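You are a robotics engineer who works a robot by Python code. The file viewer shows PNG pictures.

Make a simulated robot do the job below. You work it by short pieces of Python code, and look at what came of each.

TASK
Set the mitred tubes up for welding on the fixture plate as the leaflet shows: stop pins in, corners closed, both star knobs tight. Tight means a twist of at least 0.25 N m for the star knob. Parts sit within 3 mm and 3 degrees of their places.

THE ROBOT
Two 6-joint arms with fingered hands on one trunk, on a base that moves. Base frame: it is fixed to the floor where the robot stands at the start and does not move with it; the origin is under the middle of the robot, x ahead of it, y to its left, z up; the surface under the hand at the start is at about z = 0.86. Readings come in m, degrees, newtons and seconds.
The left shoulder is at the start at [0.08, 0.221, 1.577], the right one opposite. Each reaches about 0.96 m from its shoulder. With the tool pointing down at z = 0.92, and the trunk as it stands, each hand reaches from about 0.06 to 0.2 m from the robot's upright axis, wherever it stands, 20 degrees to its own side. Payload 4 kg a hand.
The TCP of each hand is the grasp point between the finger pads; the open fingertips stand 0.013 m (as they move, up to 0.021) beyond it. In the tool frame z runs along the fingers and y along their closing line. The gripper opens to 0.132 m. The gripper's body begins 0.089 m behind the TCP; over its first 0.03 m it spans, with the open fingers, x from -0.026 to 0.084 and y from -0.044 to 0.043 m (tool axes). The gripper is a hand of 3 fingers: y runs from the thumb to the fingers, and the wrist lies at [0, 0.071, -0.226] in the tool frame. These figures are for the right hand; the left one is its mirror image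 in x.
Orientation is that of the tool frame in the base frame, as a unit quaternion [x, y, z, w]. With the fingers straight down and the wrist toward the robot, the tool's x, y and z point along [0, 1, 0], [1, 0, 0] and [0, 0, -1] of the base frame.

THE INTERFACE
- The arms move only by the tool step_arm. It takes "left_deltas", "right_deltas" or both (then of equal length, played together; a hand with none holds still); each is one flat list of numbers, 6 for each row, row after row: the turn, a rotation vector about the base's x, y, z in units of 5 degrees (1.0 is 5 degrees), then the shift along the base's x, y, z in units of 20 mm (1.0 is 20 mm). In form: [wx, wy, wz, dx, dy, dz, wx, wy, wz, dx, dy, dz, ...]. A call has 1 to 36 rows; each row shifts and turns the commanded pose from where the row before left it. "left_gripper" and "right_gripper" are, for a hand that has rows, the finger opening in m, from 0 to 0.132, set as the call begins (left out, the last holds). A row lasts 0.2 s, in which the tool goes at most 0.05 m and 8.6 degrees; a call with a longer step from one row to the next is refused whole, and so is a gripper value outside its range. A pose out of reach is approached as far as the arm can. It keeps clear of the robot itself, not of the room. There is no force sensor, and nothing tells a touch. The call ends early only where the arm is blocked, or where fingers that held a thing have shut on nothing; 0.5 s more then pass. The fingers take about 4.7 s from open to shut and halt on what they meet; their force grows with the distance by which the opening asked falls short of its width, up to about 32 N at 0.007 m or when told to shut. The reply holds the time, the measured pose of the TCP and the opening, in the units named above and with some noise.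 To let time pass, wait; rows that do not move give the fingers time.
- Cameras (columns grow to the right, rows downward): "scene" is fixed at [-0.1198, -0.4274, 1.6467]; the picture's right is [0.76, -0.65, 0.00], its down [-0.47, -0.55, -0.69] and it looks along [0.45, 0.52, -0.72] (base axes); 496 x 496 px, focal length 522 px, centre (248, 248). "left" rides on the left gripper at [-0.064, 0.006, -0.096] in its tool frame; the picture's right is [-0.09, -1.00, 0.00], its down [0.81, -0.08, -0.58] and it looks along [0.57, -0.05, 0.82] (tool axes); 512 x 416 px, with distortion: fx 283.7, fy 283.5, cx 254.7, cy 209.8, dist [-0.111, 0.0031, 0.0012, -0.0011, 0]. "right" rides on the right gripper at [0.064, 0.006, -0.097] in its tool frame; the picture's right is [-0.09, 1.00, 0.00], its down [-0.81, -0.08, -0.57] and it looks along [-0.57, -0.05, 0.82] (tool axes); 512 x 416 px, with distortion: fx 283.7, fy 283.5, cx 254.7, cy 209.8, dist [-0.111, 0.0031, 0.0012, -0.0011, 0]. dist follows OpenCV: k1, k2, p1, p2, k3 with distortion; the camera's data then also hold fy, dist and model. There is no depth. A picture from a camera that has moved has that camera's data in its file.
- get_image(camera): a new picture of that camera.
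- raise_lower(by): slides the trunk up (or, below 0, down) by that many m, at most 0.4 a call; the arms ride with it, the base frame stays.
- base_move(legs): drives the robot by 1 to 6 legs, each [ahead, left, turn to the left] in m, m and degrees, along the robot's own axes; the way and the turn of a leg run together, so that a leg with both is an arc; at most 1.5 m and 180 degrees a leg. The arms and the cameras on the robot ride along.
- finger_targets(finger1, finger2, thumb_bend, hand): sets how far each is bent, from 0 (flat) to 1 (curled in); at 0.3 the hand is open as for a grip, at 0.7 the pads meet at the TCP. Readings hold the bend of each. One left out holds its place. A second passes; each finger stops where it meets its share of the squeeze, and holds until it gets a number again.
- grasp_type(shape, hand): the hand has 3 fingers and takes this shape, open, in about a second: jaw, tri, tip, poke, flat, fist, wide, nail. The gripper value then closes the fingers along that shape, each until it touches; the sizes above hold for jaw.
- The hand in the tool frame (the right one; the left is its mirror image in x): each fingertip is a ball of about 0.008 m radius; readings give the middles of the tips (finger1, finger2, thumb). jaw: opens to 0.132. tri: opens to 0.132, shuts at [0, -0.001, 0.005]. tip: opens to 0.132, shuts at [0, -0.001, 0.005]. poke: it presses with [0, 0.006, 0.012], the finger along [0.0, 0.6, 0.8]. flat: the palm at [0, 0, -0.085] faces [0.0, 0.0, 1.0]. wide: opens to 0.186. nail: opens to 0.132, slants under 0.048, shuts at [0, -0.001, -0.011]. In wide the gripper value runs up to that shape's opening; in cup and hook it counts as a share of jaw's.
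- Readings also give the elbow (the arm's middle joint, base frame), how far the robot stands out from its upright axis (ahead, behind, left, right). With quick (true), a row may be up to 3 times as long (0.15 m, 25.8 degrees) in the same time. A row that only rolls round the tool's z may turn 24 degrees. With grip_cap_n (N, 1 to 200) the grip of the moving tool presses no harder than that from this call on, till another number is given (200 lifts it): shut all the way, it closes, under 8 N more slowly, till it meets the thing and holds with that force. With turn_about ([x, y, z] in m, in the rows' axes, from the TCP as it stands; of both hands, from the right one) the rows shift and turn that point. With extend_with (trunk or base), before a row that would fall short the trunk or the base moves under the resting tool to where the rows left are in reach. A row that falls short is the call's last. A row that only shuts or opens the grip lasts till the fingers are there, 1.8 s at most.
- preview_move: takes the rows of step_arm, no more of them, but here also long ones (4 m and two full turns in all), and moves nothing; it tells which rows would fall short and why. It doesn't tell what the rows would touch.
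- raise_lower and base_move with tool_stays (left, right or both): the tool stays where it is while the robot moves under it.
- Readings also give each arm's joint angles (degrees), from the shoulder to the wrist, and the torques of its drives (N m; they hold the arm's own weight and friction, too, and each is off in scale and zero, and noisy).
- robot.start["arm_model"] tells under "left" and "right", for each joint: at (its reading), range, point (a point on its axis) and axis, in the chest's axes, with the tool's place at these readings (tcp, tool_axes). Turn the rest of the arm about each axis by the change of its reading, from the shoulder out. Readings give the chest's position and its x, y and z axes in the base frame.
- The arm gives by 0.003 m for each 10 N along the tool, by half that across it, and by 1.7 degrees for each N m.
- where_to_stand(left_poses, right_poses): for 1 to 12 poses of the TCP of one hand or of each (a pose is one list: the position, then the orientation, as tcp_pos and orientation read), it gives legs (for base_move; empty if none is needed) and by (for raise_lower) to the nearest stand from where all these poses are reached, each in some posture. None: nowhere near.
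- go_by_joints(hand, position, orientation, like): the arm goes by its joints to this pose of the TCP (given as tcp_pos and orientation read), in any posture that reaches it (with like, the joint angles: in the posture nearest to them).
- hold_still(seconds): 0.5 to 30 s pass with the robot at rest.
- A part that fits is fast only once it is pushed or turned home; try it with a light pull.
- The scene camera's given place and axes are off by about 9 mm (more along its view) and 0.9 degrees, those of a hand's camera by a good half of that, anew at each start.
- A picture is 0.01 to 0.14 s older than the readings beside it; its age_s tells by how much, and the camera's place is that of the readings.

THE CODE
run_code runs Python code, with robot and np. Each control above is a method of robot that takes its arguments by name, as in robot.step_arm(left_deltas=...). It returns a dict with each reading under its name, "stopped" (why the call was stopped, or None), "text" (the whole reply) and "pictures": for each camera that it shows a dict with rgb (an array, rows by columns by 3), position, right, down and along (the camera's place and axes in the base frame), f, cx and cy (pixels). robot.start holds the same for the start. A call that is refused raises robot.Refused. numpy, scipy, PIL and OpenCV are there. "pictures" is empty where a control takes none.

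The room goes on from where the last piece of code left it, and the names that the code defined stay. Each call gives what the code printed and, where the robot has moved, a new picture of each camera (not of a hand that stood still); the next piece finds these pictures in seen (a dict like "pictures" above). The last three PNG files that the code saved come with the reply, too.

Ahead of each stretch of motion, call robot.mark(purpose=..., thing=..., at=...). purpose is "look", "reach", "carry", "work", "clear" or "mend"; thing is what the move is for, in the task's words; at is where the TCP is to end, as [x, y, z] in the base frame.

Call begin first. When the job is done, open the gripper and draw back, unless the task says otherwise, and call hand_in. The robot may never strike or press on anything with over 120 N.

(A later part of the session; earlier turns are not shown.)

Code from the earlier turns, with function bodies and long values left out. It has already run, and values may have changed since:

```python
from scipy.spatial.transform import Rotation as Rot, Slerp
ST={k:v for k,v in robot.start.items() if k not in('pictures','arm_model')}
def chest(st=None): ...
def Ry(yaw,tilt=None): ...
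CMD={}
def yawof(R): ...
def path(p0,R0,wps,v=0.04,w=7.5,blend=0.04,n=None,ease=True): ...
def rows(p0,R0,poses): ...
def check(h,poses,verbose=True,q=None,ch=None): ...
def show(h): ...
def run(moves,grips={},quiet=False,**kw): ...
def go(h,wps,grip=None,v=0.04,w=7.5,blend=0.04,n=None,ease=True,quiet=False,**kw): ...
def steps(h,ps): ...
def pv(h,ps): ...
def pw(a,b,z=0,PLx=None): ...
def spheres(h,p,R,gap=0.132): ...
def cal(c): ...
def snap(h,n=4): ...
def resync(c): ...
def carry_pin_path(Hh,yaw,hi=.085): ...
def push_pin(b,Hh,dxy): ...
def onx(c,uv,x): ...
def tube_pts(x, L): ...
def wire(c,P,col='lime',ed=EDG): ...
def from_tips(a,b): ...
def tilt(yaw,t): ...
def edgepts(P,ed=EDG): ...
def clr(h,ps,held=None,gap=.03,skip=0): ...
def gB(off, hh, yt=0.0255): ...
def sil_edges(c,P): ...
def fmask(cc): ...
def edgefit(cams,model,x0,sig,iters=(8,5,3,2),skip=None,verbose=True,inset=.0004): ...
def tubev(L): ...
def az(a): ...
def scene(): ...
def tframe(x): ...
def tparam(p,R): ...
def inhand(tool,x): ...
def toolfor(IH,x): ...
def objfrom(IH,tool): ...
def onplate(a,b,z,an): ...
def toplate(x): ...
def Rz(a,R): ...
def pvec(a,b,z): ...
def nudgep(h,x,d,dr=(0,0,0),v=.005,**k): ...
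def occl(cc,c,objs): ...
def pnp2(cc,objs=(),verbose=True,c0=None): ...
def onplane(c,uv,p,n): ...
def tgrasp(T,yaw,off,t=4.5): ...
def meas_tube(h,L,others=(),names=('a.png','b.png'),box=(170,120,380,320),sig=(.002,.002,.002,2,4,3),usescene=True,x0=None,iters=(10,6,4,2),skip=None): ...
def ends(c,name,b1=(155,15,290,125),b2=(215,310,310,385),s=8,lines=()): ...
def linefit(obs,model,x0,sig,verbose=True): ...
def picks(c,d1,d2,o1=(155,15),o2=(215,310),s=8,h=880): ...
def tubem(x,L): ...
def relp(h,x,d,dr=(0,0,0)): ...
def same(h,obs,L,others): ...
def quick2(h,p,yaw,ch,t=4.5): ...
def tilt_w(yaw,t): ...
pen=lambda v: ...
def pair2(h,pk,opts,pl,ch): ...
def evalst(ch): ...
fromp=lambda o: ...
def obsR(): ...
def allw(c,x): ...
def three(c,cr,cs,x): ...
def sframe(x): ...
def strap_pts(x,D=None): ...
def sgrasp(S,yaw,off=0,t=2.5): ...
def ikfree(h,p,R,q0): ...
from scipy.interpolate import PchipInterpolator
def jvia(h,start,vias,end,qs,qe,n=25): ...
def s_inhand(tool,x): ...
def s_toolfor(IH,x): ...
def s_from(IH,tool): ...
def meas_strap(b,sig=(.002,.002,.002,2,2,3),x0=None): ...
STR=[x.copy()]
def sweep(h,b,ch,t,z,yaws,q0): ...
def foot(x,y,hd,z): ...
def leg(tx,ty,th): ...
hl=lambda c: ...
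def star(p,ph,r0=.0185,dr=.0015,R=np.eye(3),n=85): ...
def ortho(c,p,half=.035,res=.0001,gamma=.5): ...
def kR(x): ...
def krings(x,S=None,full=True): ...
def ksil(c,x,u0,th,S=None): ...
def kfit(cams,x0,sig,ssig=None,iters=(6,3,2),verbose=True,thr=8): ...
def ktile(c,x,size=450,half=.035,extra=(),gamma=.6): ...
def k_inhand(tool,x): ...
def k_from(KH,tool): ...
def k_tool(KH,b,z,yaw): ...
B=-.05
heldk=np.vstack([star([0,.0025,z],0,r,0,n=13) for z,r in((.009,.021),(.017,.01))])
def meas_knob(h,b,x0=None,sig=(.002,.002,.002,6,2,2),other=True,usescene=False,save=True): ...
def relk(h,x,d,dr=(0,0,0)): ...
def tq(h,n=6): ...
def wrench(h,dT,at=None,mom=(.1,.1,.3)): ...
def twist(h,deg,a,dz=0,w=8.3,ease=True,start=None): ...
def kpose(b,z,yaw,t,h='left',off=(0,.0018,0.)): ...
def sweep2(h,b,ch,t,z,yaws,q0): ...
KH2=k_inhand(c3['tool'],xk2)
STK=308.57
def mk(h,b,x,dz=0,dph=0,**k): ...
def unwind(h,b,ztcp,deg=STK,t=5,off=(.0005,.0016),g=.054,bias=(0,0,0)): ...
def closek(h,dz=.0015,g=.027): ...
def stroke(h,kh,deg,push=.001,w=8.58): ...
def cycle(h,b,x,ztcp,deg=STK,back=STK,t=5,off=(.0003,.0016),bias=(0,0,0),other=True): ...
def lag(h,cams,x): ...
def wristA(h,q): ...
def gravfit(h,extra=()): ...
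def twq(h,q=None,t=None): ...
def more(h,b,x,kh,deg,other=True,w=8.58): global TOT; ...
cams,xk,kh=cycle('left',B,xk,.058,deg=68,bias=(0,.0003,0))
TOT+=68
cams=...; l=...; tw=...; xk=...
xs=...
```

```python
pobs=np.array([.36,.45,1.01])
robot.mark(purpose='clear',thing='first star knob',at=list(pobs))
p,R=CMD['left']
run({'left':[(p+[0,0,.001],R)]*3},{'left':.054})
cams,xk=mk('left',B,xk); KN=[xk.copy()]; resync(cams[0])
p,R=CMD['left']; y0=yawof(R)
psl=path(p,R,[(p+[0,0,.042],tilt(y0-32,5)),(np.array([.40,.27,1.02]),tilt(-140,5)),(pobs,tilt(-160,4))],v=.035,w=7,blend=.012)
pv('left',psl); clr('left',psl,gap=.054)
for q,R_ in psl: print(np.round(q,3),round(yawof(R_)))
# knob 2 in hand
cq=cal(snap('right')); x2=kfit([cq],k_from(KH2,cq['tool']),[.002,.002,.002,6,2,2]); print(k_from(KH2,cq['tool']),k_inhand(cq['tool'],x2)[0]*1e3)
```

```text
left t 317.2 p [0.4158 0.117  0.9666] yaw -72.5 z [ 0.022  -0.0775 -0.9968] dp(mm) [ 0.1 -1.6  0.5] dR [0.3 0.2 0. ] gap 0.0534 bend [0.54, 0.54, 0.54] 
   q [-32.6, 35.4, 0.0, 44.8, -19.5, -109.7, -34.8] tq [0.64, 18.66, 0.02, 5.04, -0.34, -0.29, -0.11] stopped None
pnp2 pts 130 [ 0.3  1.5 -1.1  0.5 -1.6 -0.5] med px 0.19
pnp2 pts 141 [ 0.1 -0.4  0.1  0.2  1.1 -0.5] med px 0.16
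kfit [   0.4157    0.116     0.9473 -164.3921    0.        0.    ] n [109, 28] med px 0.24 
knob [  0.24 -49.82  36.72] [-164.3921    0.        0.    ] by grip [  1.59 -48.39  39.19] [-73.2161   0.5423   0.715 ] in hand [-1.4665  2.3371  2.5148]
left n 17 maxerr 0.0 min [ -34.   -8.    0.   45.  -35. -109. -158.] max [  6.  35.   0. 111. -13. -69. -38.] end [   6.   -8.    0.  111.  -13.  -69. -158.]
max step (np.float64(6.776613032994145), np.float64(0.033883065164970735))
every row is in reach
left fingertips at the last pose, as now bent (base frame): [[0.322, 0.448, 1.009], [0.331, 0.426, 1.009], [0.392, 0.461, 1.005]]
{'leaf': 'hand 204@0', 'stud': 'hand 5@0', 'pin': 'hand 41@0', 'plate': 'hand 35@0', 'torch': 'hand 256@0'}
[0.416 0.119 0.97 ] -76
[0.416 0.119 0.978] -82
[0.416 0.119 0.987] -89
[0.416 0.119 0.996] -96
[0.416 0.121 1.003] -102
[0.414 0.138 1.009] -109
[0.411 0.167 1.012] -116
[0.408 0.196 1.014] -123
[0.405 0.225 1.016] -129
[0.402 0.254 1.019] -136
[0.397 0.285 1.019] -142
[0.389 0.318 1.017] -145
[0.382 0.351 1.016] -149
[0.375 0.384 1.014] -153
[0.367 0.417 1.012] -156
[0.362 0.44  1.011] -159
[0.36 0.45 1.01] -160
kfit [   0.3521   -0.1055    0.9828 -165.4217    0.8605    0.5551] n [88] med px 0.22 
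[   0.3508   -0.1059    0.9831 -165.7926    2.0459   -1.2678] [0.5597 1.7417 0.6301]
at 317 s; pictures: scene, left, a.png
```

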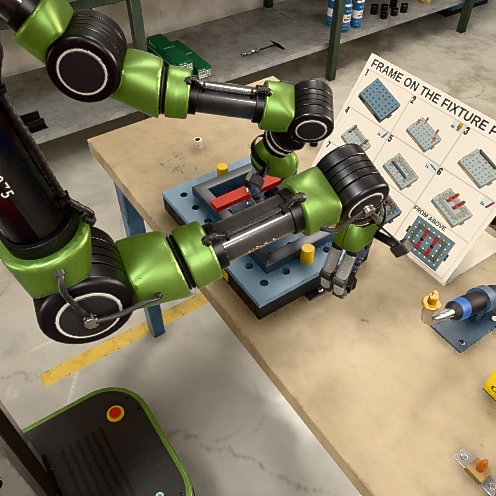

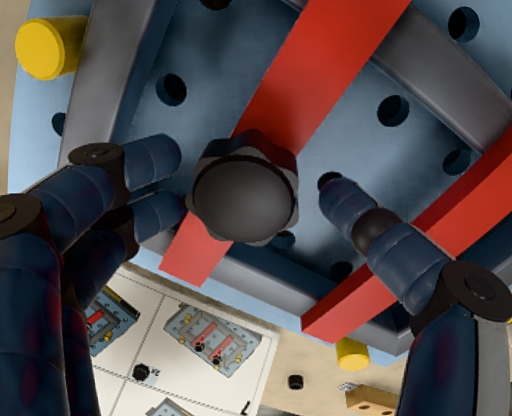

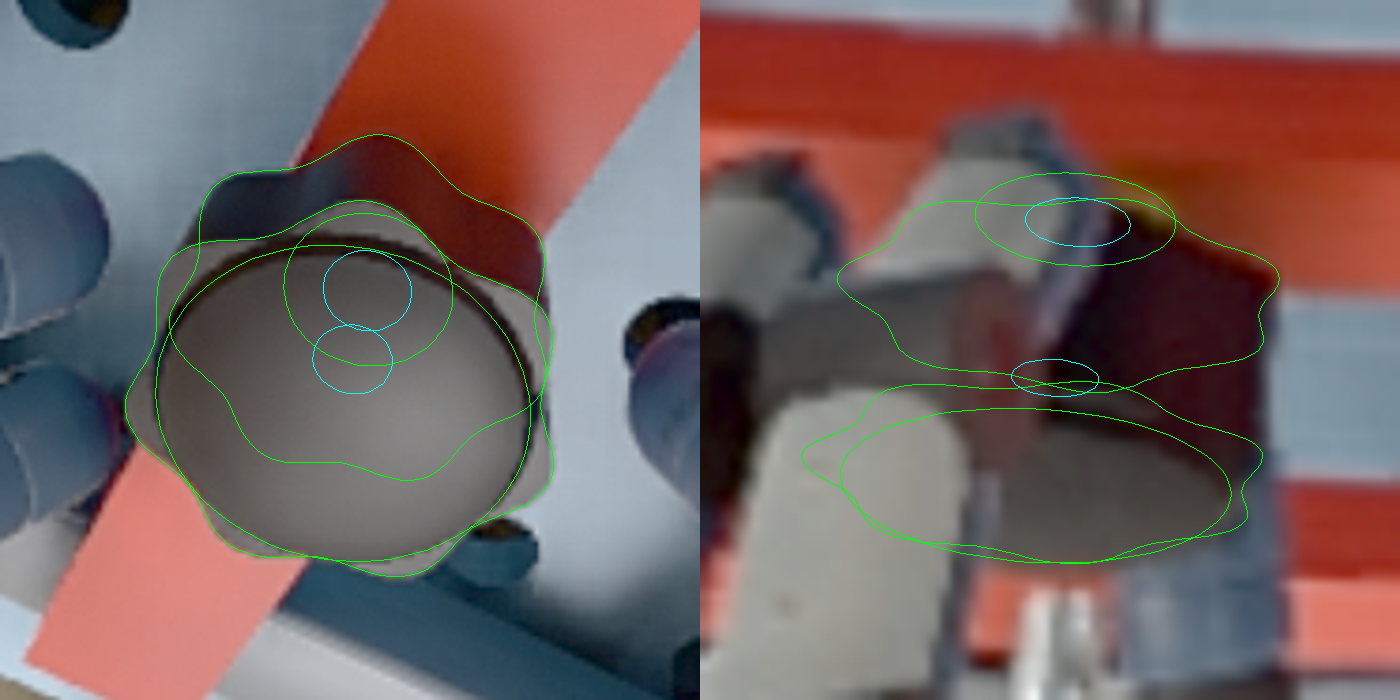

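```python
x2[4:]*=.5; KH=k_inhand(cq['tool'],x2); B=.05
ph,Rh=k_tool(KH,B,.060,186)
p0,R0_=CMD['right']; y0=yawof(R0_); N=44
wt=np.ones(N); wt[0]=.5; wt[-2:]=(.7,.3); S=np.cumsum(wt)/wt.sum()
fp=PchipInterpolator([0,.25,.55,.85,1],[p0,[.39,-.065,1.025],[.44,.09,1.03],ph+[.002,-.004,.025],ph])
E0=Ry(y0).T@R0_; E1=Ry(186).T@Rh; sl=Slerp([0,1],Rot.from_matrix([E0,E1])); cp,cR=chest(); sh=cp+cR@[.08,-.221,0]
def mkpath(lean):
    o=[]
    for s in S:
        p=fp(s); yw=y0+(186-y0)*s; a=np.arctan2(*(p-sh)[1::-1]); ax=np.array([-np.sin(a),np.cos(a),0])
        o.append((p,Rot.from_rotvec(-np.radians(lean)*np.sin(np.pi*s)**4*ax).as_matrix()@Ry(yw)@sl(min(s,1)).as_matrix()))
    return o
for lean in (12,16,20,24):
    psr=mkpath(lean); check('right',psr); print(steps('right',psr))
psr=mkpath(20); clr('right',psr,heldk,gap=.036)
pl=psl+[psl[-1]]*(N-len(psl))
print([int(1e3*min(np.linalg.norm(c1-c2)-r1-r2 for c1,r1 in spheres('left',*a,.054) for c2,r2 in spheres('right',*b,.036))) for a,b in zip(pl,psr)])
print(robot.preview_move(left_deltas=rows(*CMD['left'],pl[1::2]),right_deltas=rows(*CMD['right'],psr[1::2]))['text'])
```

```text
right n 44 maxerr 0.0465 min [ -35.    3.    0.   69.  -35. -115. -158.] max [ 11.  26.   0.  98.  35. -61. 146.] end [ -32.   19.    0.   74.  -13.  -61. -158.]
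(np.float64(8.401110628424455), np.float64(0.015124612849275921))
right n 44 maxerr 0.0302 min [ -35.    3.    0.   70.  -35. -115. -158.] max [ 11.  25.   0.  98.  35. -61. 146.] end [ -32.   19.    0.   74.  -13.  -61. -158.]
(np.float64(8.456995570059684), np.float64(0.015124612849275921))
right n 44 maxerr 0.0142 min [ -35.    3.    0.   70.  -35. -115. -158.] max [ 11.  25.   0.  98.  35. -61. 146.] end [ -32.   19.    0.   74.  -13.  -61. -158.]
(np.float64(8.528172888348587), np.float64(0.015124612849275921))
right n 44 maxerr 0.0 min [ -35.    3.    0.   71.  -35. -115. -158.] max [ 11.  25.   0.  98.  35. -61. 146.] end [ -32.   19.    0.   74.  -13.  -61. -158.]
(np.float64(8.6142701866344), np.float64(0.015124612849275921))
{'leaf': 'hand 205@20 part 224@21', 'stud': 'hand 5@43 part 4@43', 'pin': 'hand 57@18 part 65@16', 'plate': 'hand 51@43 part 58@43', 'torch': 'hand 53@0 part 105@1'}
[74, 71, 67, 64, 63, 77, 101, 126, 151, 176, 203, 230, 257, 281, 299, 306, 299, 283, 269, 256, 244, 235, 222, 206, 191, 175, 159, 144, 129, 115, 102, 90, 80, 72, 67, 64, 65, 66, 69, 74, 79, 85, 89, 91]
right hand would fall short: row 8, 9, 10, 11, 12, 13, 14, 15, 16 (row 8: joint 5 at its end (1 is at the shoulder); short by 0.026 m and 18.0 degrees; the last pose is in reach with the trunk moved by -0.15 m; with extend_with the robot looks for a place from which the rows are in reach)
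left fingertips at the last pose, as now bent (base frame): [[0.322, 0.448, 1.008], [0.33, 0.426, 1.008], [0.392, 0.461, 1.004]]
right fingertips at the last pose, as now bent (base frame): [[0.406, 0.201, 0.985], [0.405, 0.225, 0.985], [0.453, 0.218, 0.981]]
at 317 s; pictures: scene
```

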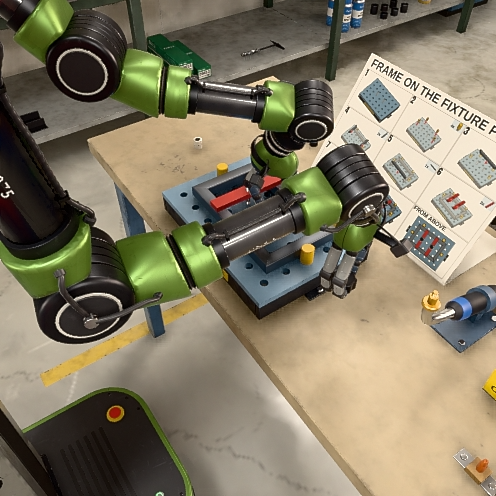

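```python
N=45; wt=np.ones(N); wt[0]=.5; wt[-2:]=(.7,.3); S=np.minimum(np.cumsum(wt)/wt.sum(),1)
def mkpath(lean):
    o=[]
    for s in S:
        p=fp(s); yw=y0+(186-y0)*s; a=np.arctan2(*(p-sh)[1::-1]); ax=np.array([-np.sin(a),np.cos(a),0])
        o.append((p,Rot.from_rotvec(-np.radians(lean)*np.abs(np.sin(np.pi*s**.92))**2.5*ax).as_matrix()@Ry(yw)@sl(s).as_matrix()))
    return o
psr=mkpath(28); check('right',psr); print(steps('right',psr)); clr('right',psr,heldk,gap=.036)
pl=psl+[psl[-1]]*(N-len(psl))
print(min(int(1e3*min(np.linalg.norm(c1-c2)-r1-r2 for c1,r1 in spheres('left',*a,.054) for c2,r2 in spheres('right',*b,.036))) for a,b in zip(pl,psr)))
k1c=pw(0,-.05,.053); print('to knob 1',min(min(np.linalg.norm(c-k1c)-r-.024 for c,r in spheres('right',*b,.036)) for b in psr))
print(robot.preview_move(left_deltas=rows(*CMD['left'],pl[::2]),right_deltas=rows(*CMD['right'],psr[::2]))['text'])
```

```text
right n 45 maxerr 0.0002 min [ -35.    3.    0.   74.  -35. -110. -158.] max [ 11.  22.   0.  98.  35. -61. 146.] end [ -32.   19.    0.   74.  -13.  -61. -158.]
(np.float64(8.421342501804853), np.float64(0.01476566760700435))
{'leaf': 'hand 207@44 part 224@22', 'stud': 'hand 5@44 part 4@44', 'pin': 'hand 54@18 part 66@17', 'plate': 'hand 51@44 part 58@44', 'torch': 'hand 53@0 part 105@1'}
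64
to knob 1 0.016612091228002883
every row is in reach
left fingertips at the last pose, as now bent (base frame): [[0.322, 0.449, 1.008], [0.33, 0.426, 1.008], [0.392, 0.461, 1.004]]
right fingertips at the last pose, as now bent (base frame): [[0.406, 0.201, 0.985], [0.405, 0.225, 0.985], [0.453, 0.218, 0.981]]
at 317 s; pictures: scene
```

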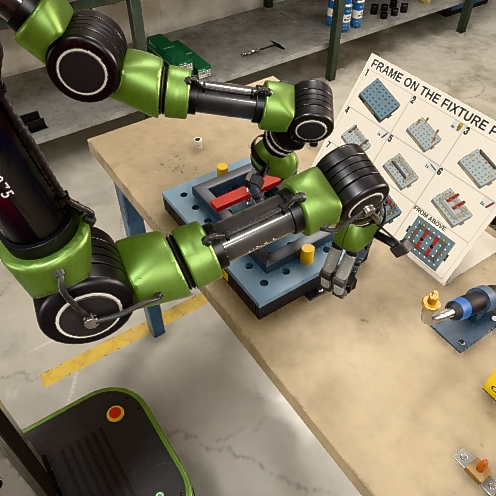

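```python
robot.mark(purpose='carry',thing='second star knob',at=list(k_tool(KH,B,.0435,186)[0]))
r=run({'left':pl[:36],'right':psr[:36]},quiet=True)
if not r['stopped']: run({'right':psr[36:]})
show('left')
cams,xk=meas_knob('right',B); T0=np.array(ST['right_joint torques'])
```

```text
right t 328.0 p [0.4287 0.2152 0.9861] yaw -174.1 z [-0.0938 -0.0176 -0.9954] dp(mm) [-0.7 -0.6 -0.9] dR [-0.1 -0.2 -0.1] gap 0.0354 bend [0.61, 0.61, 0.59] 
   q [-32.1, 17.9, 0.0, 76.3, -12.7, -61.7, -158.0] tq [-0.09, 14.62, -0.12, 8.41, -0.22, 0.32, 0.04] stopped None
left t 328.0 p [0.3595 0.4493 1.0122] yaw -160.3 z [-0.0716 -0.0254 -0.9971] dp(mm) [-0.5 -0.7  2.2] dR [-0.1  0.3 -0.3] gap 0.0541 bend [0.54, 0.54, 0.54] 
   q [5.5, -8.5, 0.0, 111.8, -12.9, -70.0, -158.1] tq [0.52, 5.93, -0.09, 6.58, -0.31, 0.37, -0.14] stopped None
pnp2 pts 107 [-0.3 -0.1 -0.1 -0.1 -0.5 -2.3] med px 0.16
pnp2 pts 249 [-0.5 -0.2 -1.1 -0.2  1.2  1.1] med px 0.20
kfit [   0.4269    0.2143    0.9701 -171.2092   -1.6508    0.6578] n [88, 39] med px 0.29 
knob [-0.77 49.2  59.54] [-171.2092   -1.6508    0.6578] by grip [-0.79 49.42 58.94] [-171.698    -0.0828   -0.2629] in hand [0.79   1.8302 0.0359]
at 328 s; pictures: scene, right, left, a.png
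```

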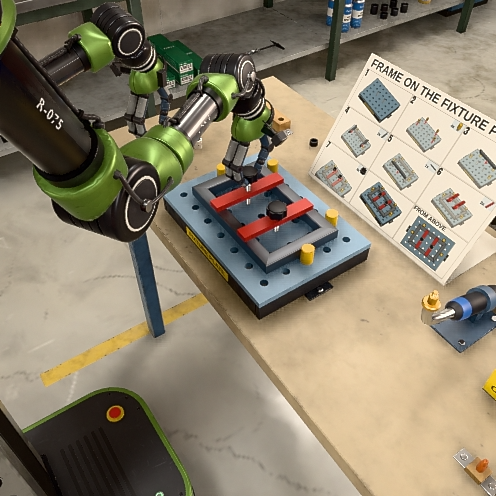

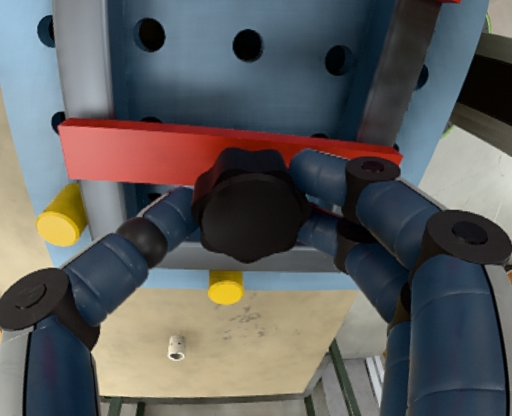

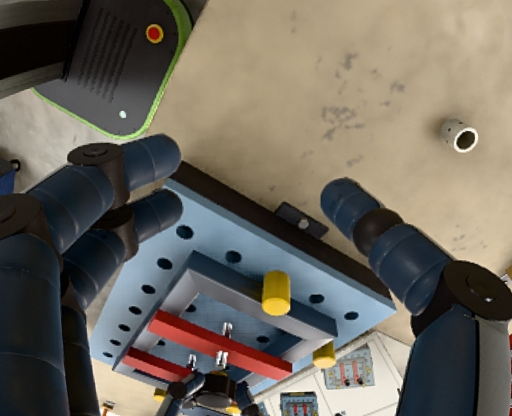

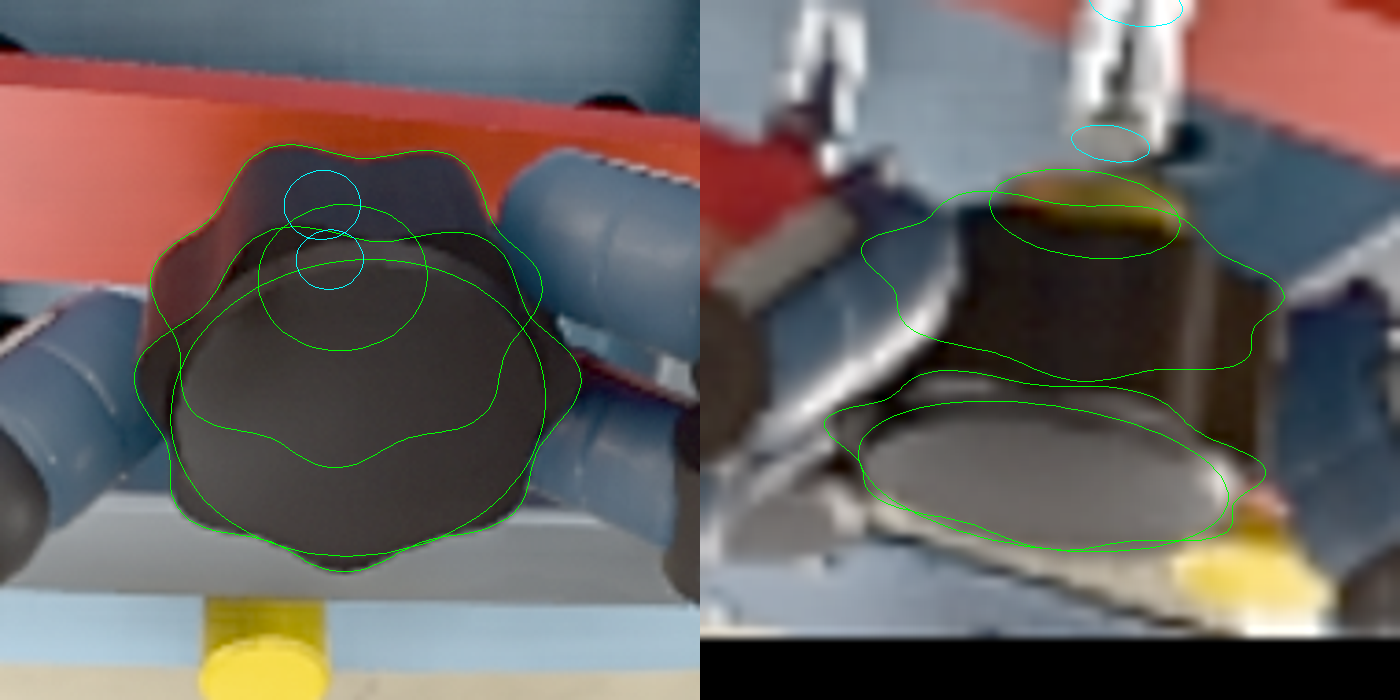

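```python
KH=(np.array([.0007,.0018,.0002]),KH[1])
go('right',[relk('right',xk,(.8,.7,-5.8))],v=.004)
cams,xk=meas_knob('right',B)
t=toplate(xk[:3])
if np.hypot(t[0],t[1]-50)<1.1:
    d=(-.6*t[0],.6*(50-t[1]))
    go('right',[relk('right',xk,(*d,-.5)),relk('right',xk,(*d,48.5-t[2]))],v=.002,blend=.0005)
    cams,xk=meas_knob('right',B); print(wrench('right',np.array(ST['right_joint torques'])-T0)[0])
```

```text
right t 328.7 p [0.429  0.2159 0.9797] yaw -174.3 z [-0.0941 -0.0146 -0.9955] dp(mm) [-1.3 -0.5 -1.5] dR [ 0.  -0.2 -0.3] gap 0.0354 bend [0.61, 0.61, 0.59] 
   q [-32.2, 18.1, 0.0, 74.9, -12.8, -60.6, -157.6] tq [0.73, 15.39, -0.14, 7.88, -0.35, 0.35, 0.16] stopped None
pnp2 pts 101 [ 0.4  0.3  0.2  0.6 -0.8 -0. ] med px 0.15
pnp2 pts 248 [-0.5 -0.1 -1.  -0.2  1.2  1. ] med px 0.21
kfit [   0.4279    0.2155    0.964  -171.2571   -1.1166    0.7411] n [87, 37] med px 0.24 
knob [ 0.08 50.49 53.4 ] [-171.2571   -1.1166    0.7411] by grip [ 0.07 50.57 53.29] [-171.7543    0.0989   -0.2542] in hand [0.7796 1.8194 0.0941]
right t 329.8 p [0.4293 0.2144 0.9751] yaw -174.3 z [-0.0941 -0.0146 -0.9955] dp(mm) [-0.9 -1.7 -1.2] dR [ 0.  -0.2 -0.3] gap 0.0354 bend [0.61, 0.61, 0.59] 
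   q [-32.0, 18.1, 0.0, 74.1, -12.8, -59.9, -157.5] tq [0.63, 15.31, -0.42, 7.87, -0.56, 0.33, 0.04] stopped None
pnp2 pts 102 [ 0.2  0.7  0.3  1.4  0.6 -0.2] med px 0.19
pnp2 pts 247 [-0.5 -0.1 -1.1 -0.7  1.1  1. ] med px 0.22
kfit [   0.4278    0.2145    0.9596 -171.2123   -0.8412    0.7595] n [84, 32] med px 0.26 
knob [ 0.17 49.43 49.02] [-171.2123   -0.8412    0.7595] by grip [ 0.15 49.54 48.82] [-171.7732    0.1033   -0.1921] in hand [ 0.8103  1.8237 -0.0032]
[-1.0686  1.029   0.6014  0.0213 -0.0212  0.1324]
at 330 s; pictures: scene, right, a.png
```

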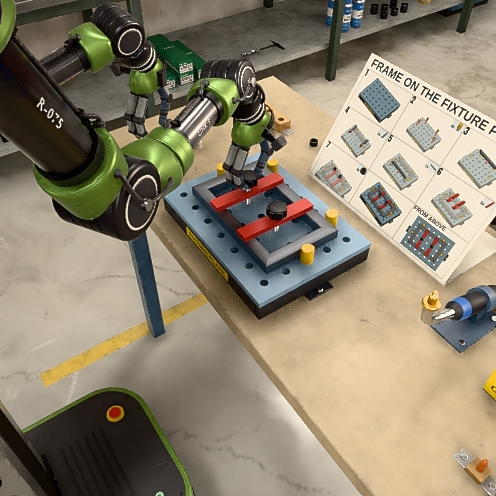

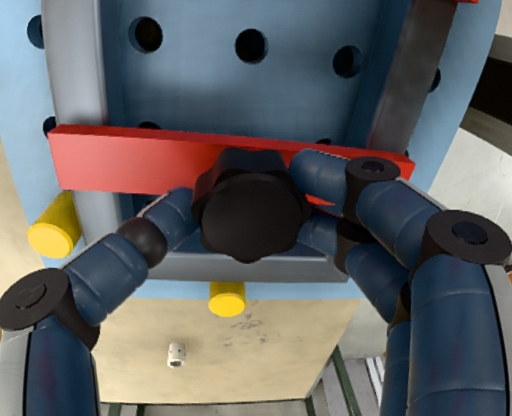

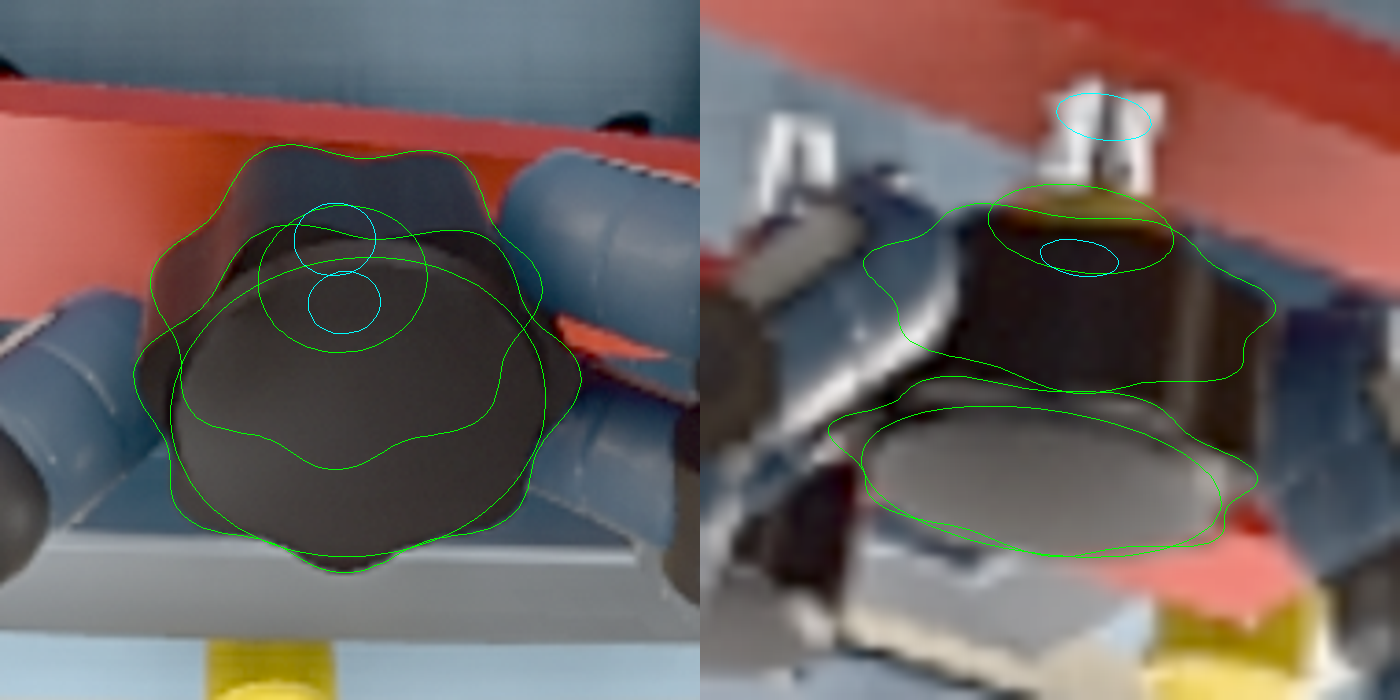

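```python
go('right',[relk('right',xk,(-.15,.4,-7.7))],v=.0025)
cams,xk=meas_knob('right',B); print(wrench('right',np.array(ST['right_joint torques'])-T0)[0],twq('right'))
kh=k_inhand(cams[0]['tool'],xk)[0]
p,R=CMD['right']; ps=twist('right',-330,p+R@kh,-.0013,start=(p+[0,0,.002],R)); print(len(ps))
check('right',ps); print(robot.preview_move(right_deltas=rows(*CMD['right'],ps[::2]))['text'])
print('hands',min(int(1e3*min(np.linalg.norm(c1-c2)-r1-r2 for c1,r1 in spheres('left',*CMD['left'],.054) for c2,r2 in spheres('right',*b,.054))) for b in ps),'knob 1',min(min(np.linalg.norm(c-k1c)-r-.024 for c,r in spheres('right',*b,.054)) for b in ps))
```

```text
right t 331.0 p [0.4299 0.2155 0.9698] yaw -174.3 z [-0.0941 -0.0146 -0.9955] dp(mm) [-0.2 -1.   1.2] dR [ 0.  -0.2 -0.3] gap 0.0356 bend [0.61, 0.61, 0.59] 
   q [-32.1, 18.4, 0.0, 72.7, -13.0, -58.6, -157.2] tq [2.09, 14.85, -0.31, 7.07, -1.01, 0.87, -0.25] stopped None
pnp2 pts 98 [-0.3  0.4 -0.   0.3 -0.1  0.4] med px 0.19
pnp2 pts 252 [-0.3 -0.1 -0.3 -0.9  0.1  1.4] med px 0.21
kfit [   0.4276    0.2153    0.954  -171.6698   -0.3655   -0.8327] n [74, 36] med px 0.26 
knob [-0.18 50.22 43.44] [-171.6698   -0.3655   -0.8327] by grip [ 0.1  50.29 43.07] [-171.7515    0.0919   -0.2429] in hand [ 0.7139  2.1178 -0.1367]
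[-4.9598  1.9998  4.8349 -0.0008 -0.0315 -0.0752] -0.11
41
right n 41 maxerr 0.0 min [ -35.   19.    0.   39.  -34. -112. -152.] max [-25.  39.   0.  71.  34. -57. 164.] end [-29.  19.   0.  71.   9. -57. 164.]
every row is in reach
right fingertips at the last pose, as now bent (base frame): [[0.417, 0.193, 0.967], [0.403, 0.213, 0.967], [0.448, 0.231, 0.963]]
hands 64 knob 1 0.021568113954003404
at 331 s; pictures: scene, right, a.png
```

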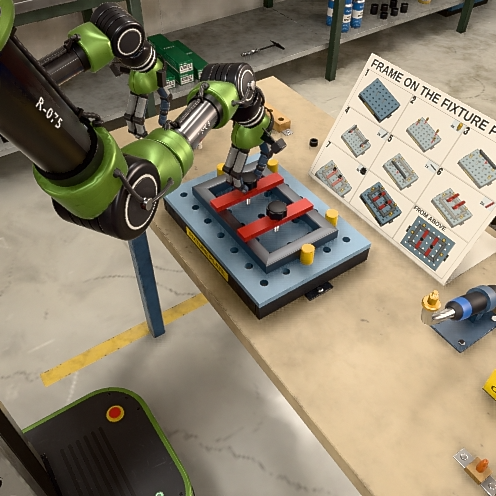

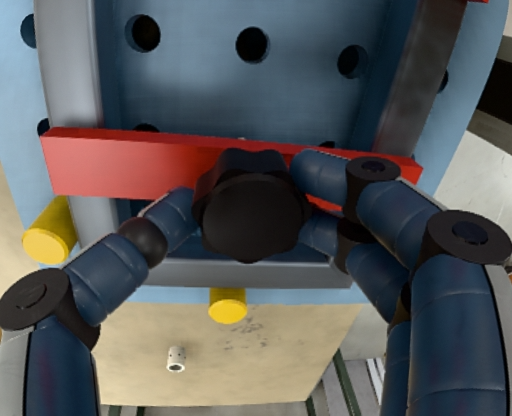

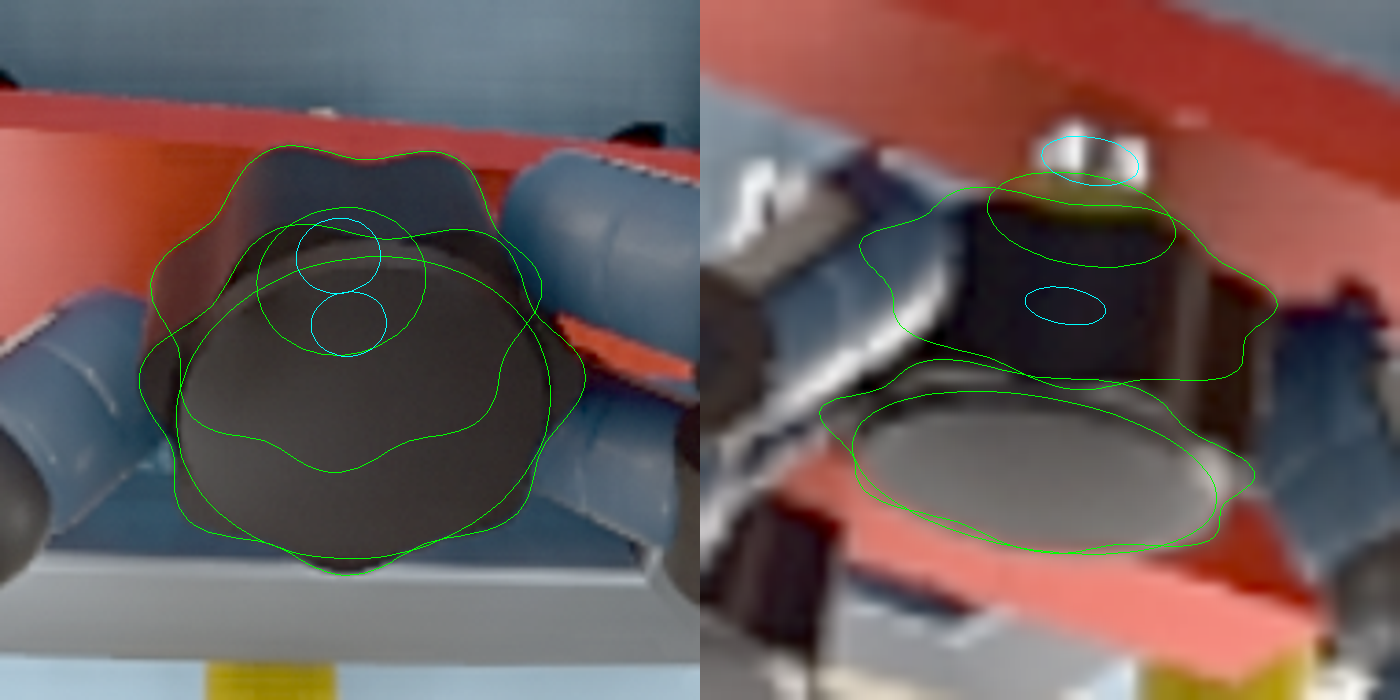

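```python
robot.mark(purpose='work',thing='second star knob',at=list(CMD['right'][0]))
p,R=CMD['right']; ps=twist('right',-21,p+R@kh,0,ease=False); ps=[(q+[-.0005,.0001,-.0004],R_) for q,R_ in ps]
run({'right':ps},quiet=True); print('twist',twq('right'))
if twq('right')<.35:
    stroke('right',kh,STK,push=0); TOT=21+STK
    cams,xk=mk('right',B,xk,-.0014,-TOT); print(twq('right'),lag('right',cams,xk))
```

```text
twist 0.101
right t 339.8 p [0.4288 0.2165 0.9691] yaw -143.4 z [-0.0725 -0.0597 -0.9956] dp(mm) [-0.1 -1.   2.2] dR [ 0.2 -0.2  0.2] gap 0.0356 bend [0.61, 0.61, 0.59] 
   q [-29.3, 17.8, 0.0, 73.3, 9.3, -57.5, 163.0] tq [-0.45, 13.62, -0.47, 7.16, -0.06, 0.14, 0.19] stopped None
pnp2 pts 101 [-0.1  0.3 -0.6 -0.5  0.4 -0.7] med px 0.18
pnp2 pts 254 [-0.3 -0.2 -0.2 -0.3  0.2  1.3] med px 0.20
kfit [   0.4277    0.2152    0.9527 -500.6346    0.        0.    ] n [74, 39] med px 0.24 
knob [-0.05 50.14 42.09] [-500.6346    0.        0.    ] by grip [-0.16 50.23 41.76] [-140.915     0.2157   -0.1906] in hand [ 0.8451  1.8174 -0.1278]
0.185 (np.float64(2.9353877306066565), np.float64(0.13144533991541607))
at 340 s; pictures: scene, right, a.png
```

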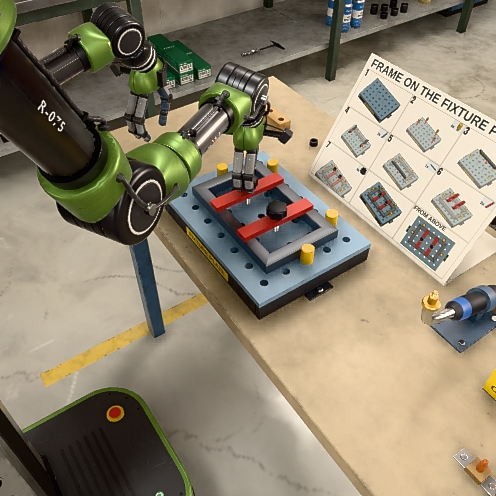

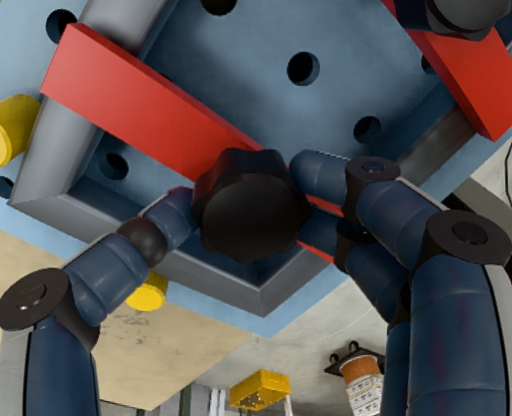

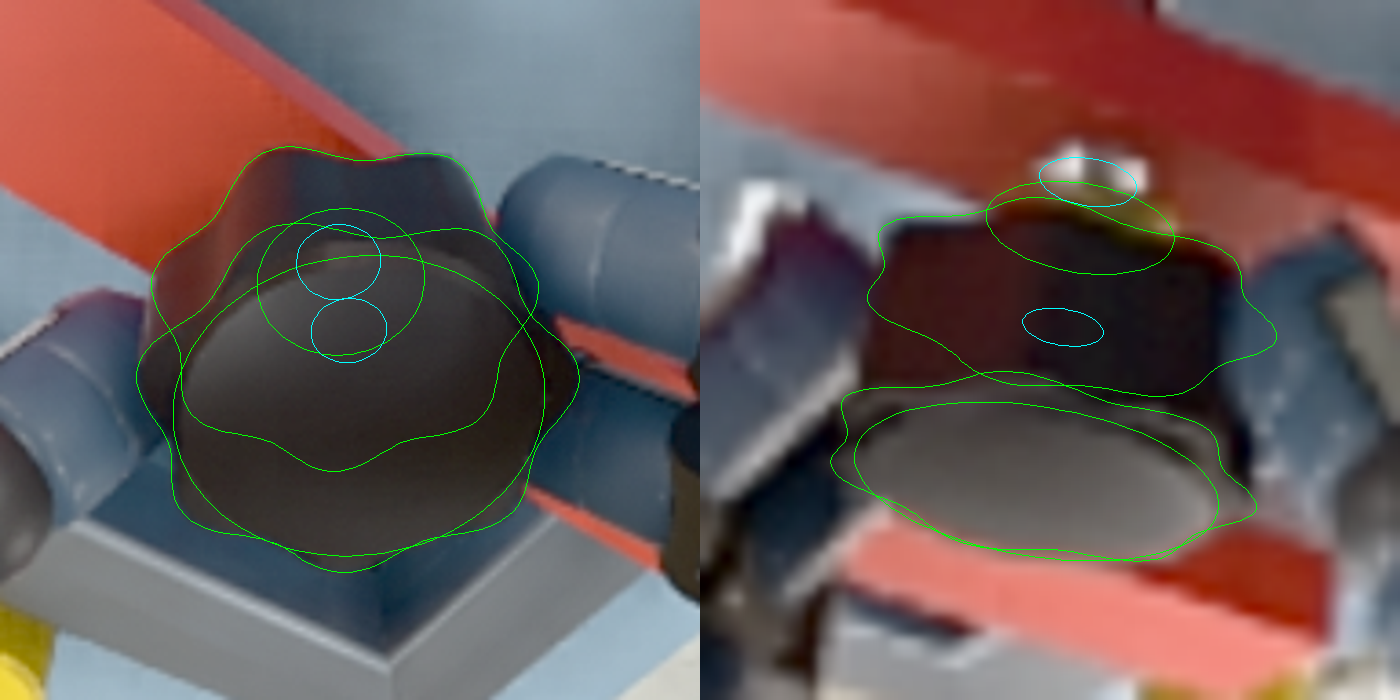

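```python
def zsync(h,c): CMD[h]=(np.r_[CMD[h][0][:2],c['tool'][0][2]-.0008],CMD[h][1])
zsync('right',cams[0]); xk[3]=-140.6
BI=np.r_[(CMD['right'][0]-cams[0]['tool'][0])[:2],0]; print(BI)
cams,xk,kh=cycle('right',B,xk,.0605,t=5.4,off=(.0007,.0017),bias=BI); TOT+=STK
print(TOT,twq('right'),lag('right',cams,xk))
```

```text
[0.0003 0.0006 0.    ]
right t 348.9 p [0.4304 0.2146 0.9703] yaw 165.0 z [-0.0918  0.0277 -0.9954] dp(mm) [ 0.3 -1.2 -0.6] dR [0.2 0.1 0. ] gap 0.0538 bend [0.54, 0.54, 0.53] 
   q [-33.6, 19.8, 0.0, 70.8, -24.4, -65.3, -133.0] tq [0.05, 15.29, -0.18, 7.55, -0.37, 0.23, -0.03] stopped None
pnp2 pts 106 [-0.6  0.5 -0.4  0.7 -0.5 -1.6] med px 0.20
pnp2 pts 254 [-0.3 -0.2 -0.1 -0.3 -0.2  1.3] med px 0.19
kfit [   0.4277    0.2153    0.9526 -140.922     0.        0.    ] n [113, 40] med px 0.33 
knob [-0.06 50.22 42.04] [-140.922    0.       0.   ] by grip [ 0.45 50.07 43.3 ] [167.4234   0.4829  -0.3168] in hand [0.6373 2.2076 1.5036]
pnp2 pts 93 [-0.6 -0.9 -0.  -0.1  0.4 -0.7] med px 0.17
pnp2 pts 249 [ 0.3 -0.3 -0.6 -0.9 -0.   1.6] med px 0.19
kfit [   0.4276    0.2151    0.9529 -140.559     0.        0.    ] n [70, 32] med px 0.32 
knob [-0.13 50.07 42.35] [-140.559    0.       0.   ] by grip [ 0.31 50.14 41.95] [167.3358   0.5626  -0.2767] in hand [ 0.8259  2.2599 -0.1581]
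right t 350.5 p [0.4305 0.2161 0.9686] yaw 164.9 z [-0.0914  0.0307 -0.9953] dp(mm) [ 0.4  0.3 -0.8] dR [ 0.3  0.  -0.2] gap 0.0343 bend [0.6, 0.61, 0.6] 
   q [-33.6, 19.6, 0.0, 70.8, -24.4, -65.2, -132.9] tq [-0.15, 14.04, -0.14, 8.6, -0.35, -0.02, 0.05] stopped None
right t 358.7 p [0.4292 0.2172 0.9682] yaw -143.2 z [-0.0795 -0.0563 -0.9952] dp(mm) [ 0.2 -0.4  1.1] dR [0.  0.2 0.4] gap 0.0349 bend [0.6, 0.61, 0.59] 
   q [-29.1, 18.0, 0.0, 73.0, 9.7, -57.7, 162.7] tq [0.48, 17.89, -0.1, 10.25, -0.01, 0.37, -0.05] stopped None
pnp2 pts 104 [-0.4 -0.4 -0.9 -0.4  0.  -2.4] med px 0.19
pnp2 pts 250 [ 0.4 -0.1 -0.5 -0.7  0.1  1.1] med px 0.21
kfit [   0.4276    0.2151    0.9514 -448.7128    0.        0.    ] n [70, 38] med px 0.24 
knob [-0.1  50.06 40.86] [-448.7128    0.        0.    ] by grip [ 0.04 50.33 40.64] [-140.8322    0.4075    0.2085] in hand [0.7996 2.1074 0.0013]
638.14 -0.091 (np.float64(3.4286324717103653), np.float64(0.2531290851420067))
at 359 s; pictures: scene, a.png
```

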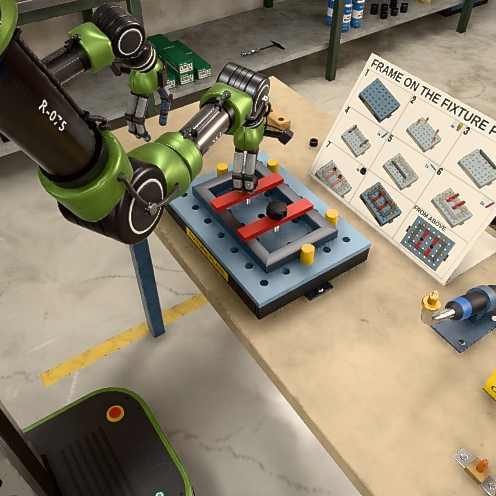

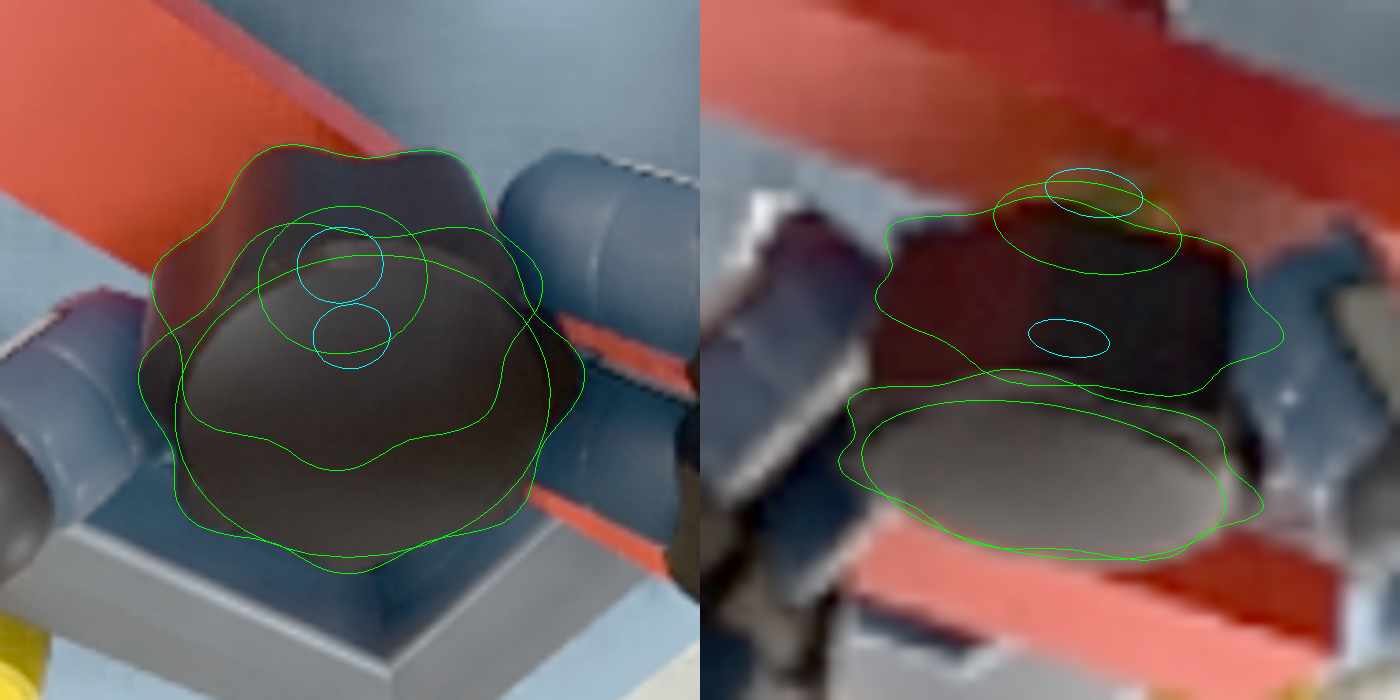

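```python
CMD['right']=(np.r_[CMD['right'][0][:2],cams[0]['tool'][0][2]],CMD['right'][1]); xk[3]=-140.3
cams,xk,kh=cycle('right',B,xk,.060,t=5.4,off=(.0007,.0019),bias=BI); TOT+=STK
print(TOT,twq('right'),lag('right',cams,xk))
```

```text
right t 369.1 p [0.4316 0.2167 0.9733] yaw 164.7 z [-0.0957  0.02   -0.9952] dp(mm) [1.3 1.  2.9] dR [-0.3  0.3 -0.3] gap 0.0536 bend [0.54, 0.54, 0.54] 
   q [-33.7, 20.1, 0.0, 70.6, -24.7, -65.8, -132.9] tq [0.13, 14.6, 0.12, 7.67, -0.4, 0.24, -0.02] stopped None
pnp2 pts 109 [-0.5 -0.5 -1.3 -0.8 -0.9  0.4] med px 0.17
pnp2 pts 251 [ 0.4 -0.4 -0.5 -0.6  0.1  1.2] med px 0.21
kfit [   0.4277    0.2155    0.951  -139.9371    0.        0.    ] n [111, 36] med px 0.34 
knob [-0.04 50.44 40.44] [-139.9371    0.        0.    ] by grip [ 1.46 51.03 45.2 ] [167.2877  -0.0399  -0.1556] in hand [1.4657 2.7308 5.084 ]
pnp2 pts 106 [-0.1  0.9 -0.3  1.  -0.7  0.1] med px 0.19
pnp2 pts 252 [ 0.4 -0.2 -0.4 -0.4 -0.3  1.2] med px 0.20
kfit [   0.4276    0.2151    0.9514 -139.516     0.        0.    ] n [59, 32] med px 0.29 
knob [-0.16 50.01 40.8 ] [-139.516    0.       0.   ] by grip [ 0.78 50.63 44.27] [167.2404   0.2413  -0.1956] in hand [1.4493 2.3013 3.7345]
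right t 370.7 p [0.4304 0.2147 0.9712] yaw 164.7 z [-0.0937  0.024  -0.9953] dp(mm) [ 0.1 -1.   2.3] dR [-0.   0.2 -0.3] gap 0.0348 bend [0.6, 0.61, 0.6] 
   q [-33.7, 20.0, 0.0, 70.7, -24.6, -65.8, -132.8] tq [-0.09, 13.17, -0.53, 7.71, -0.25, -0.29, 0.04] stopped None
right t 378.7 p [0.4284 0.2168 0.9694] yaw -143.7 z [-0.0727 -0.0595 -0.9956] dp(mm) [-0.2 -1.   2.8] dR [-0.2 -0.2 -0.1] gap 0.0348 bend [0.6, 0.61, 0.6] 
   q [-29.3, 18.1, 0.0, 73.2, 9.2, -57.7, 163.4] tq [0.26, 13.79, -0.28, 8.04, -0.67, 0.68, -0.11] stopped None
pnp2 pts 99 [ 0.4  0.7 -0.1 -0.1  1.1 -0.9] med px 0.16
pnp2 pts 249 [-0.4 -0.4 -1.2 -0.3  0.6  1.3] med px 0.20
kfit [   0.4276    0.2152    0.95   -448.7018    0.        0.    ] n [69, 35] med px 0.31 
knob [-0.18 50.1  39.39] [-448.7018    0.        0.    ] by grip [-0.08 51.13 42.76] [-141.2419    0.2395   -0.0787] in hand [1.3717 2.2569 3.6252]
946.71 0.171 (np.float64(3.4396475278331664), np.float64(-0.18688259224248327))
at 379 s; pictures: scene, a.png
```

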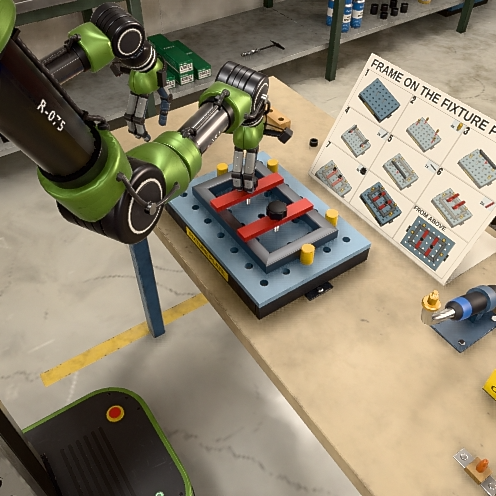

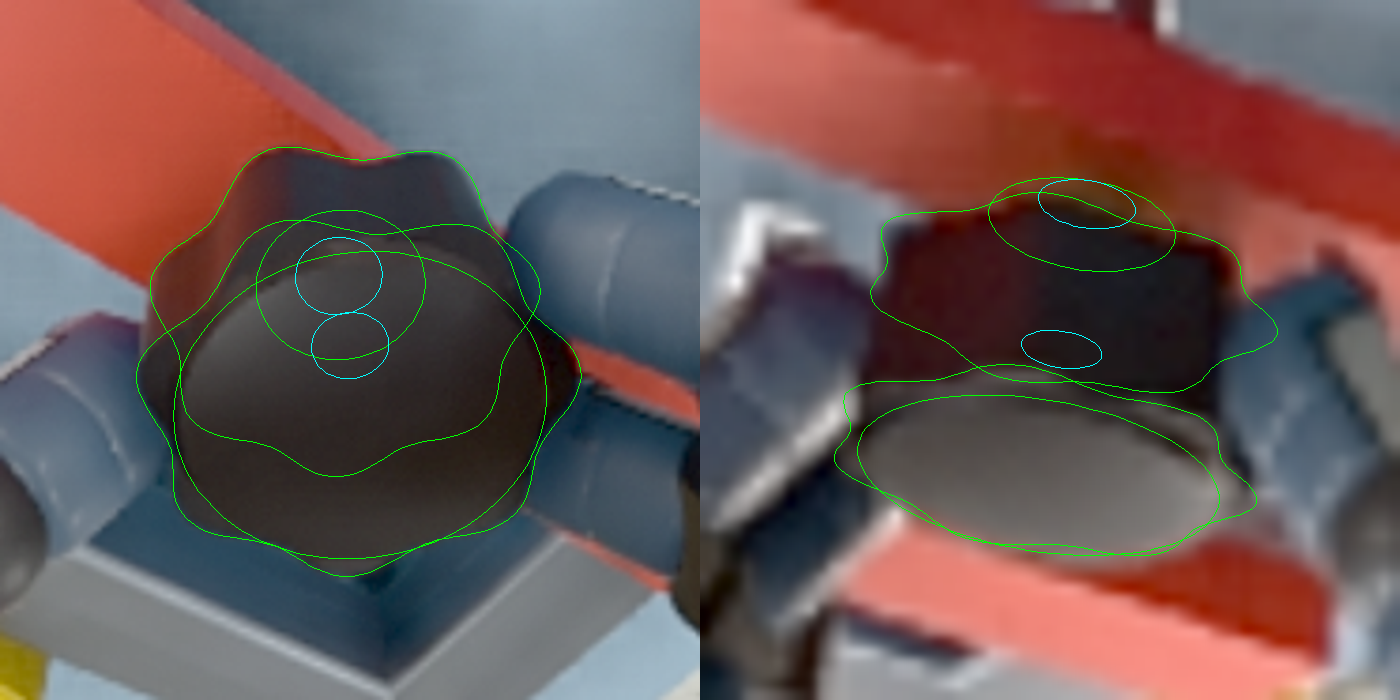

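```python
CMD['right']=(np.r_[CMD['right'][0][:2],cams[0]['tool'][0][2]],CMD['right'][1]); xk[3]=-140.1
cams,xk,kh=cycle('right',B,xk,.0585,t=5.4,off=(.0007,.0019),bias=(-.0003,.0002,0)); TOT+=STK
print(TOT,twq('right'),lag('right',cams,xk))
```

```text
right t 388.1 p [0.4295 0.2143 0.9689] yaw 164.9 z [-0.0957  0.0198 -0.9952] dp(mm) [-0.2 -1.1  0. ] dR [-0.3  0.3 -0. ] gap 0.0532 bend [0.54, 0.54, 0.54] 
   q [-33.8, 19.8, 0.0, 70.5, -24.7, -65.4, -132.8] tq [0.37, 14.71, -0.51, 7.96, -0.36, 0.22, -0.01] stopped None
pnp2 pts 110 [-0.7  0.9 -0.6  1.1 -0.7 -0.7] med px 0.17
pnp2 pts 250 [-0.3 -0.5 -1.2 -0.1  0.8  0.9] med px 0.20
kfit [   0.4277    0.2154    0.9498 -140.1781    0.        0.    ] n [107, 38] med px 0.40 
knob [-0.06 50.31 39.25] [-140.1781    0.        0.    ] by grip [-0.63 49.99 41.84] [167.4485   0.0429  -0.1432] in hand [0.2899 1.0382 2.7319]
pnp2 pts 99 [-0.3  0.1 -0.7  0.2 -1.3 -1.4] med px 0.19
pnp2 pts 249 [-0.3 -0.5 -1.1  0.2  0.5  0.9] med px 0.20
kfit [   0.4275    0.215     0.9505 -137.9478    0.        0.    ] n [62, 32] med px 0.61 
knob [-0.23 49.9  39.91] [-137.9478    0.        0.    ] by grip [ 0.09 49.79 40.59] [167.276    0.0818  -0.0957] in hand [0.6365 2.071  0.9109]
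right t 390.1 p [0.4297 0.2149 0.9678] yaw 164.9 z [-0.0969  0.0214 -0.9951] dp(mm) [-0.  -0.5  0.4] dR [-0.2  0.3 -0.1] gap 0.0347 bend [0.6, 0.61, 0.6] 
   q [-33.7, 19.9, 0.0, 70.2, -24.8, -65.3, -132.6] tq [-0.1, 14.81, -0.32, 7.27, 0.08, 0.21, 0.22] stopped None
right t 397.7 p [0.4284 0.2162 0.9663] yaw -143.8 z [-0.0736 -0.0523 -0.9959] dp(mm) [-0.4 -0.9  1.2] dR [ 0.2 -0.1 -0.2] gap 0.0347 bend [0.61, 0.61, 0.59] 
   q [-29.1, 17.8, 0.0, 73.1, 9.4, -57.1, 163.3] tq [-0.66, 14.1, 0.01, 8.02, 0.36, 0.05, 0.26] stopped None
pnp2 pts 102 [ 0.4  0.3 -0.1 -1.2  0.7 -0.5] med px 0.17
pnp2 pts 249 [-0.5 -0.4 -1.1  0.1  0.4  1.1] med px 0.20
kfit [   0.4275    0.2153    0.9485 -447.6129    0.        0.    ] n [78, 32] med px 0.26 
knob [-0.21 50.19 37.95] [-447.6129    0.        0.    ] by grip [ 0.03 49.83 39.42] [-141.3577    0.5491   -0.13  ] in hand [0.2797 1.5956 1.6568]
1255.28 0.066 (np.float64(4.528527749333968), np.float64(-0.2819397411901434))
at 398 s; pictures: scene, right, a.png
```

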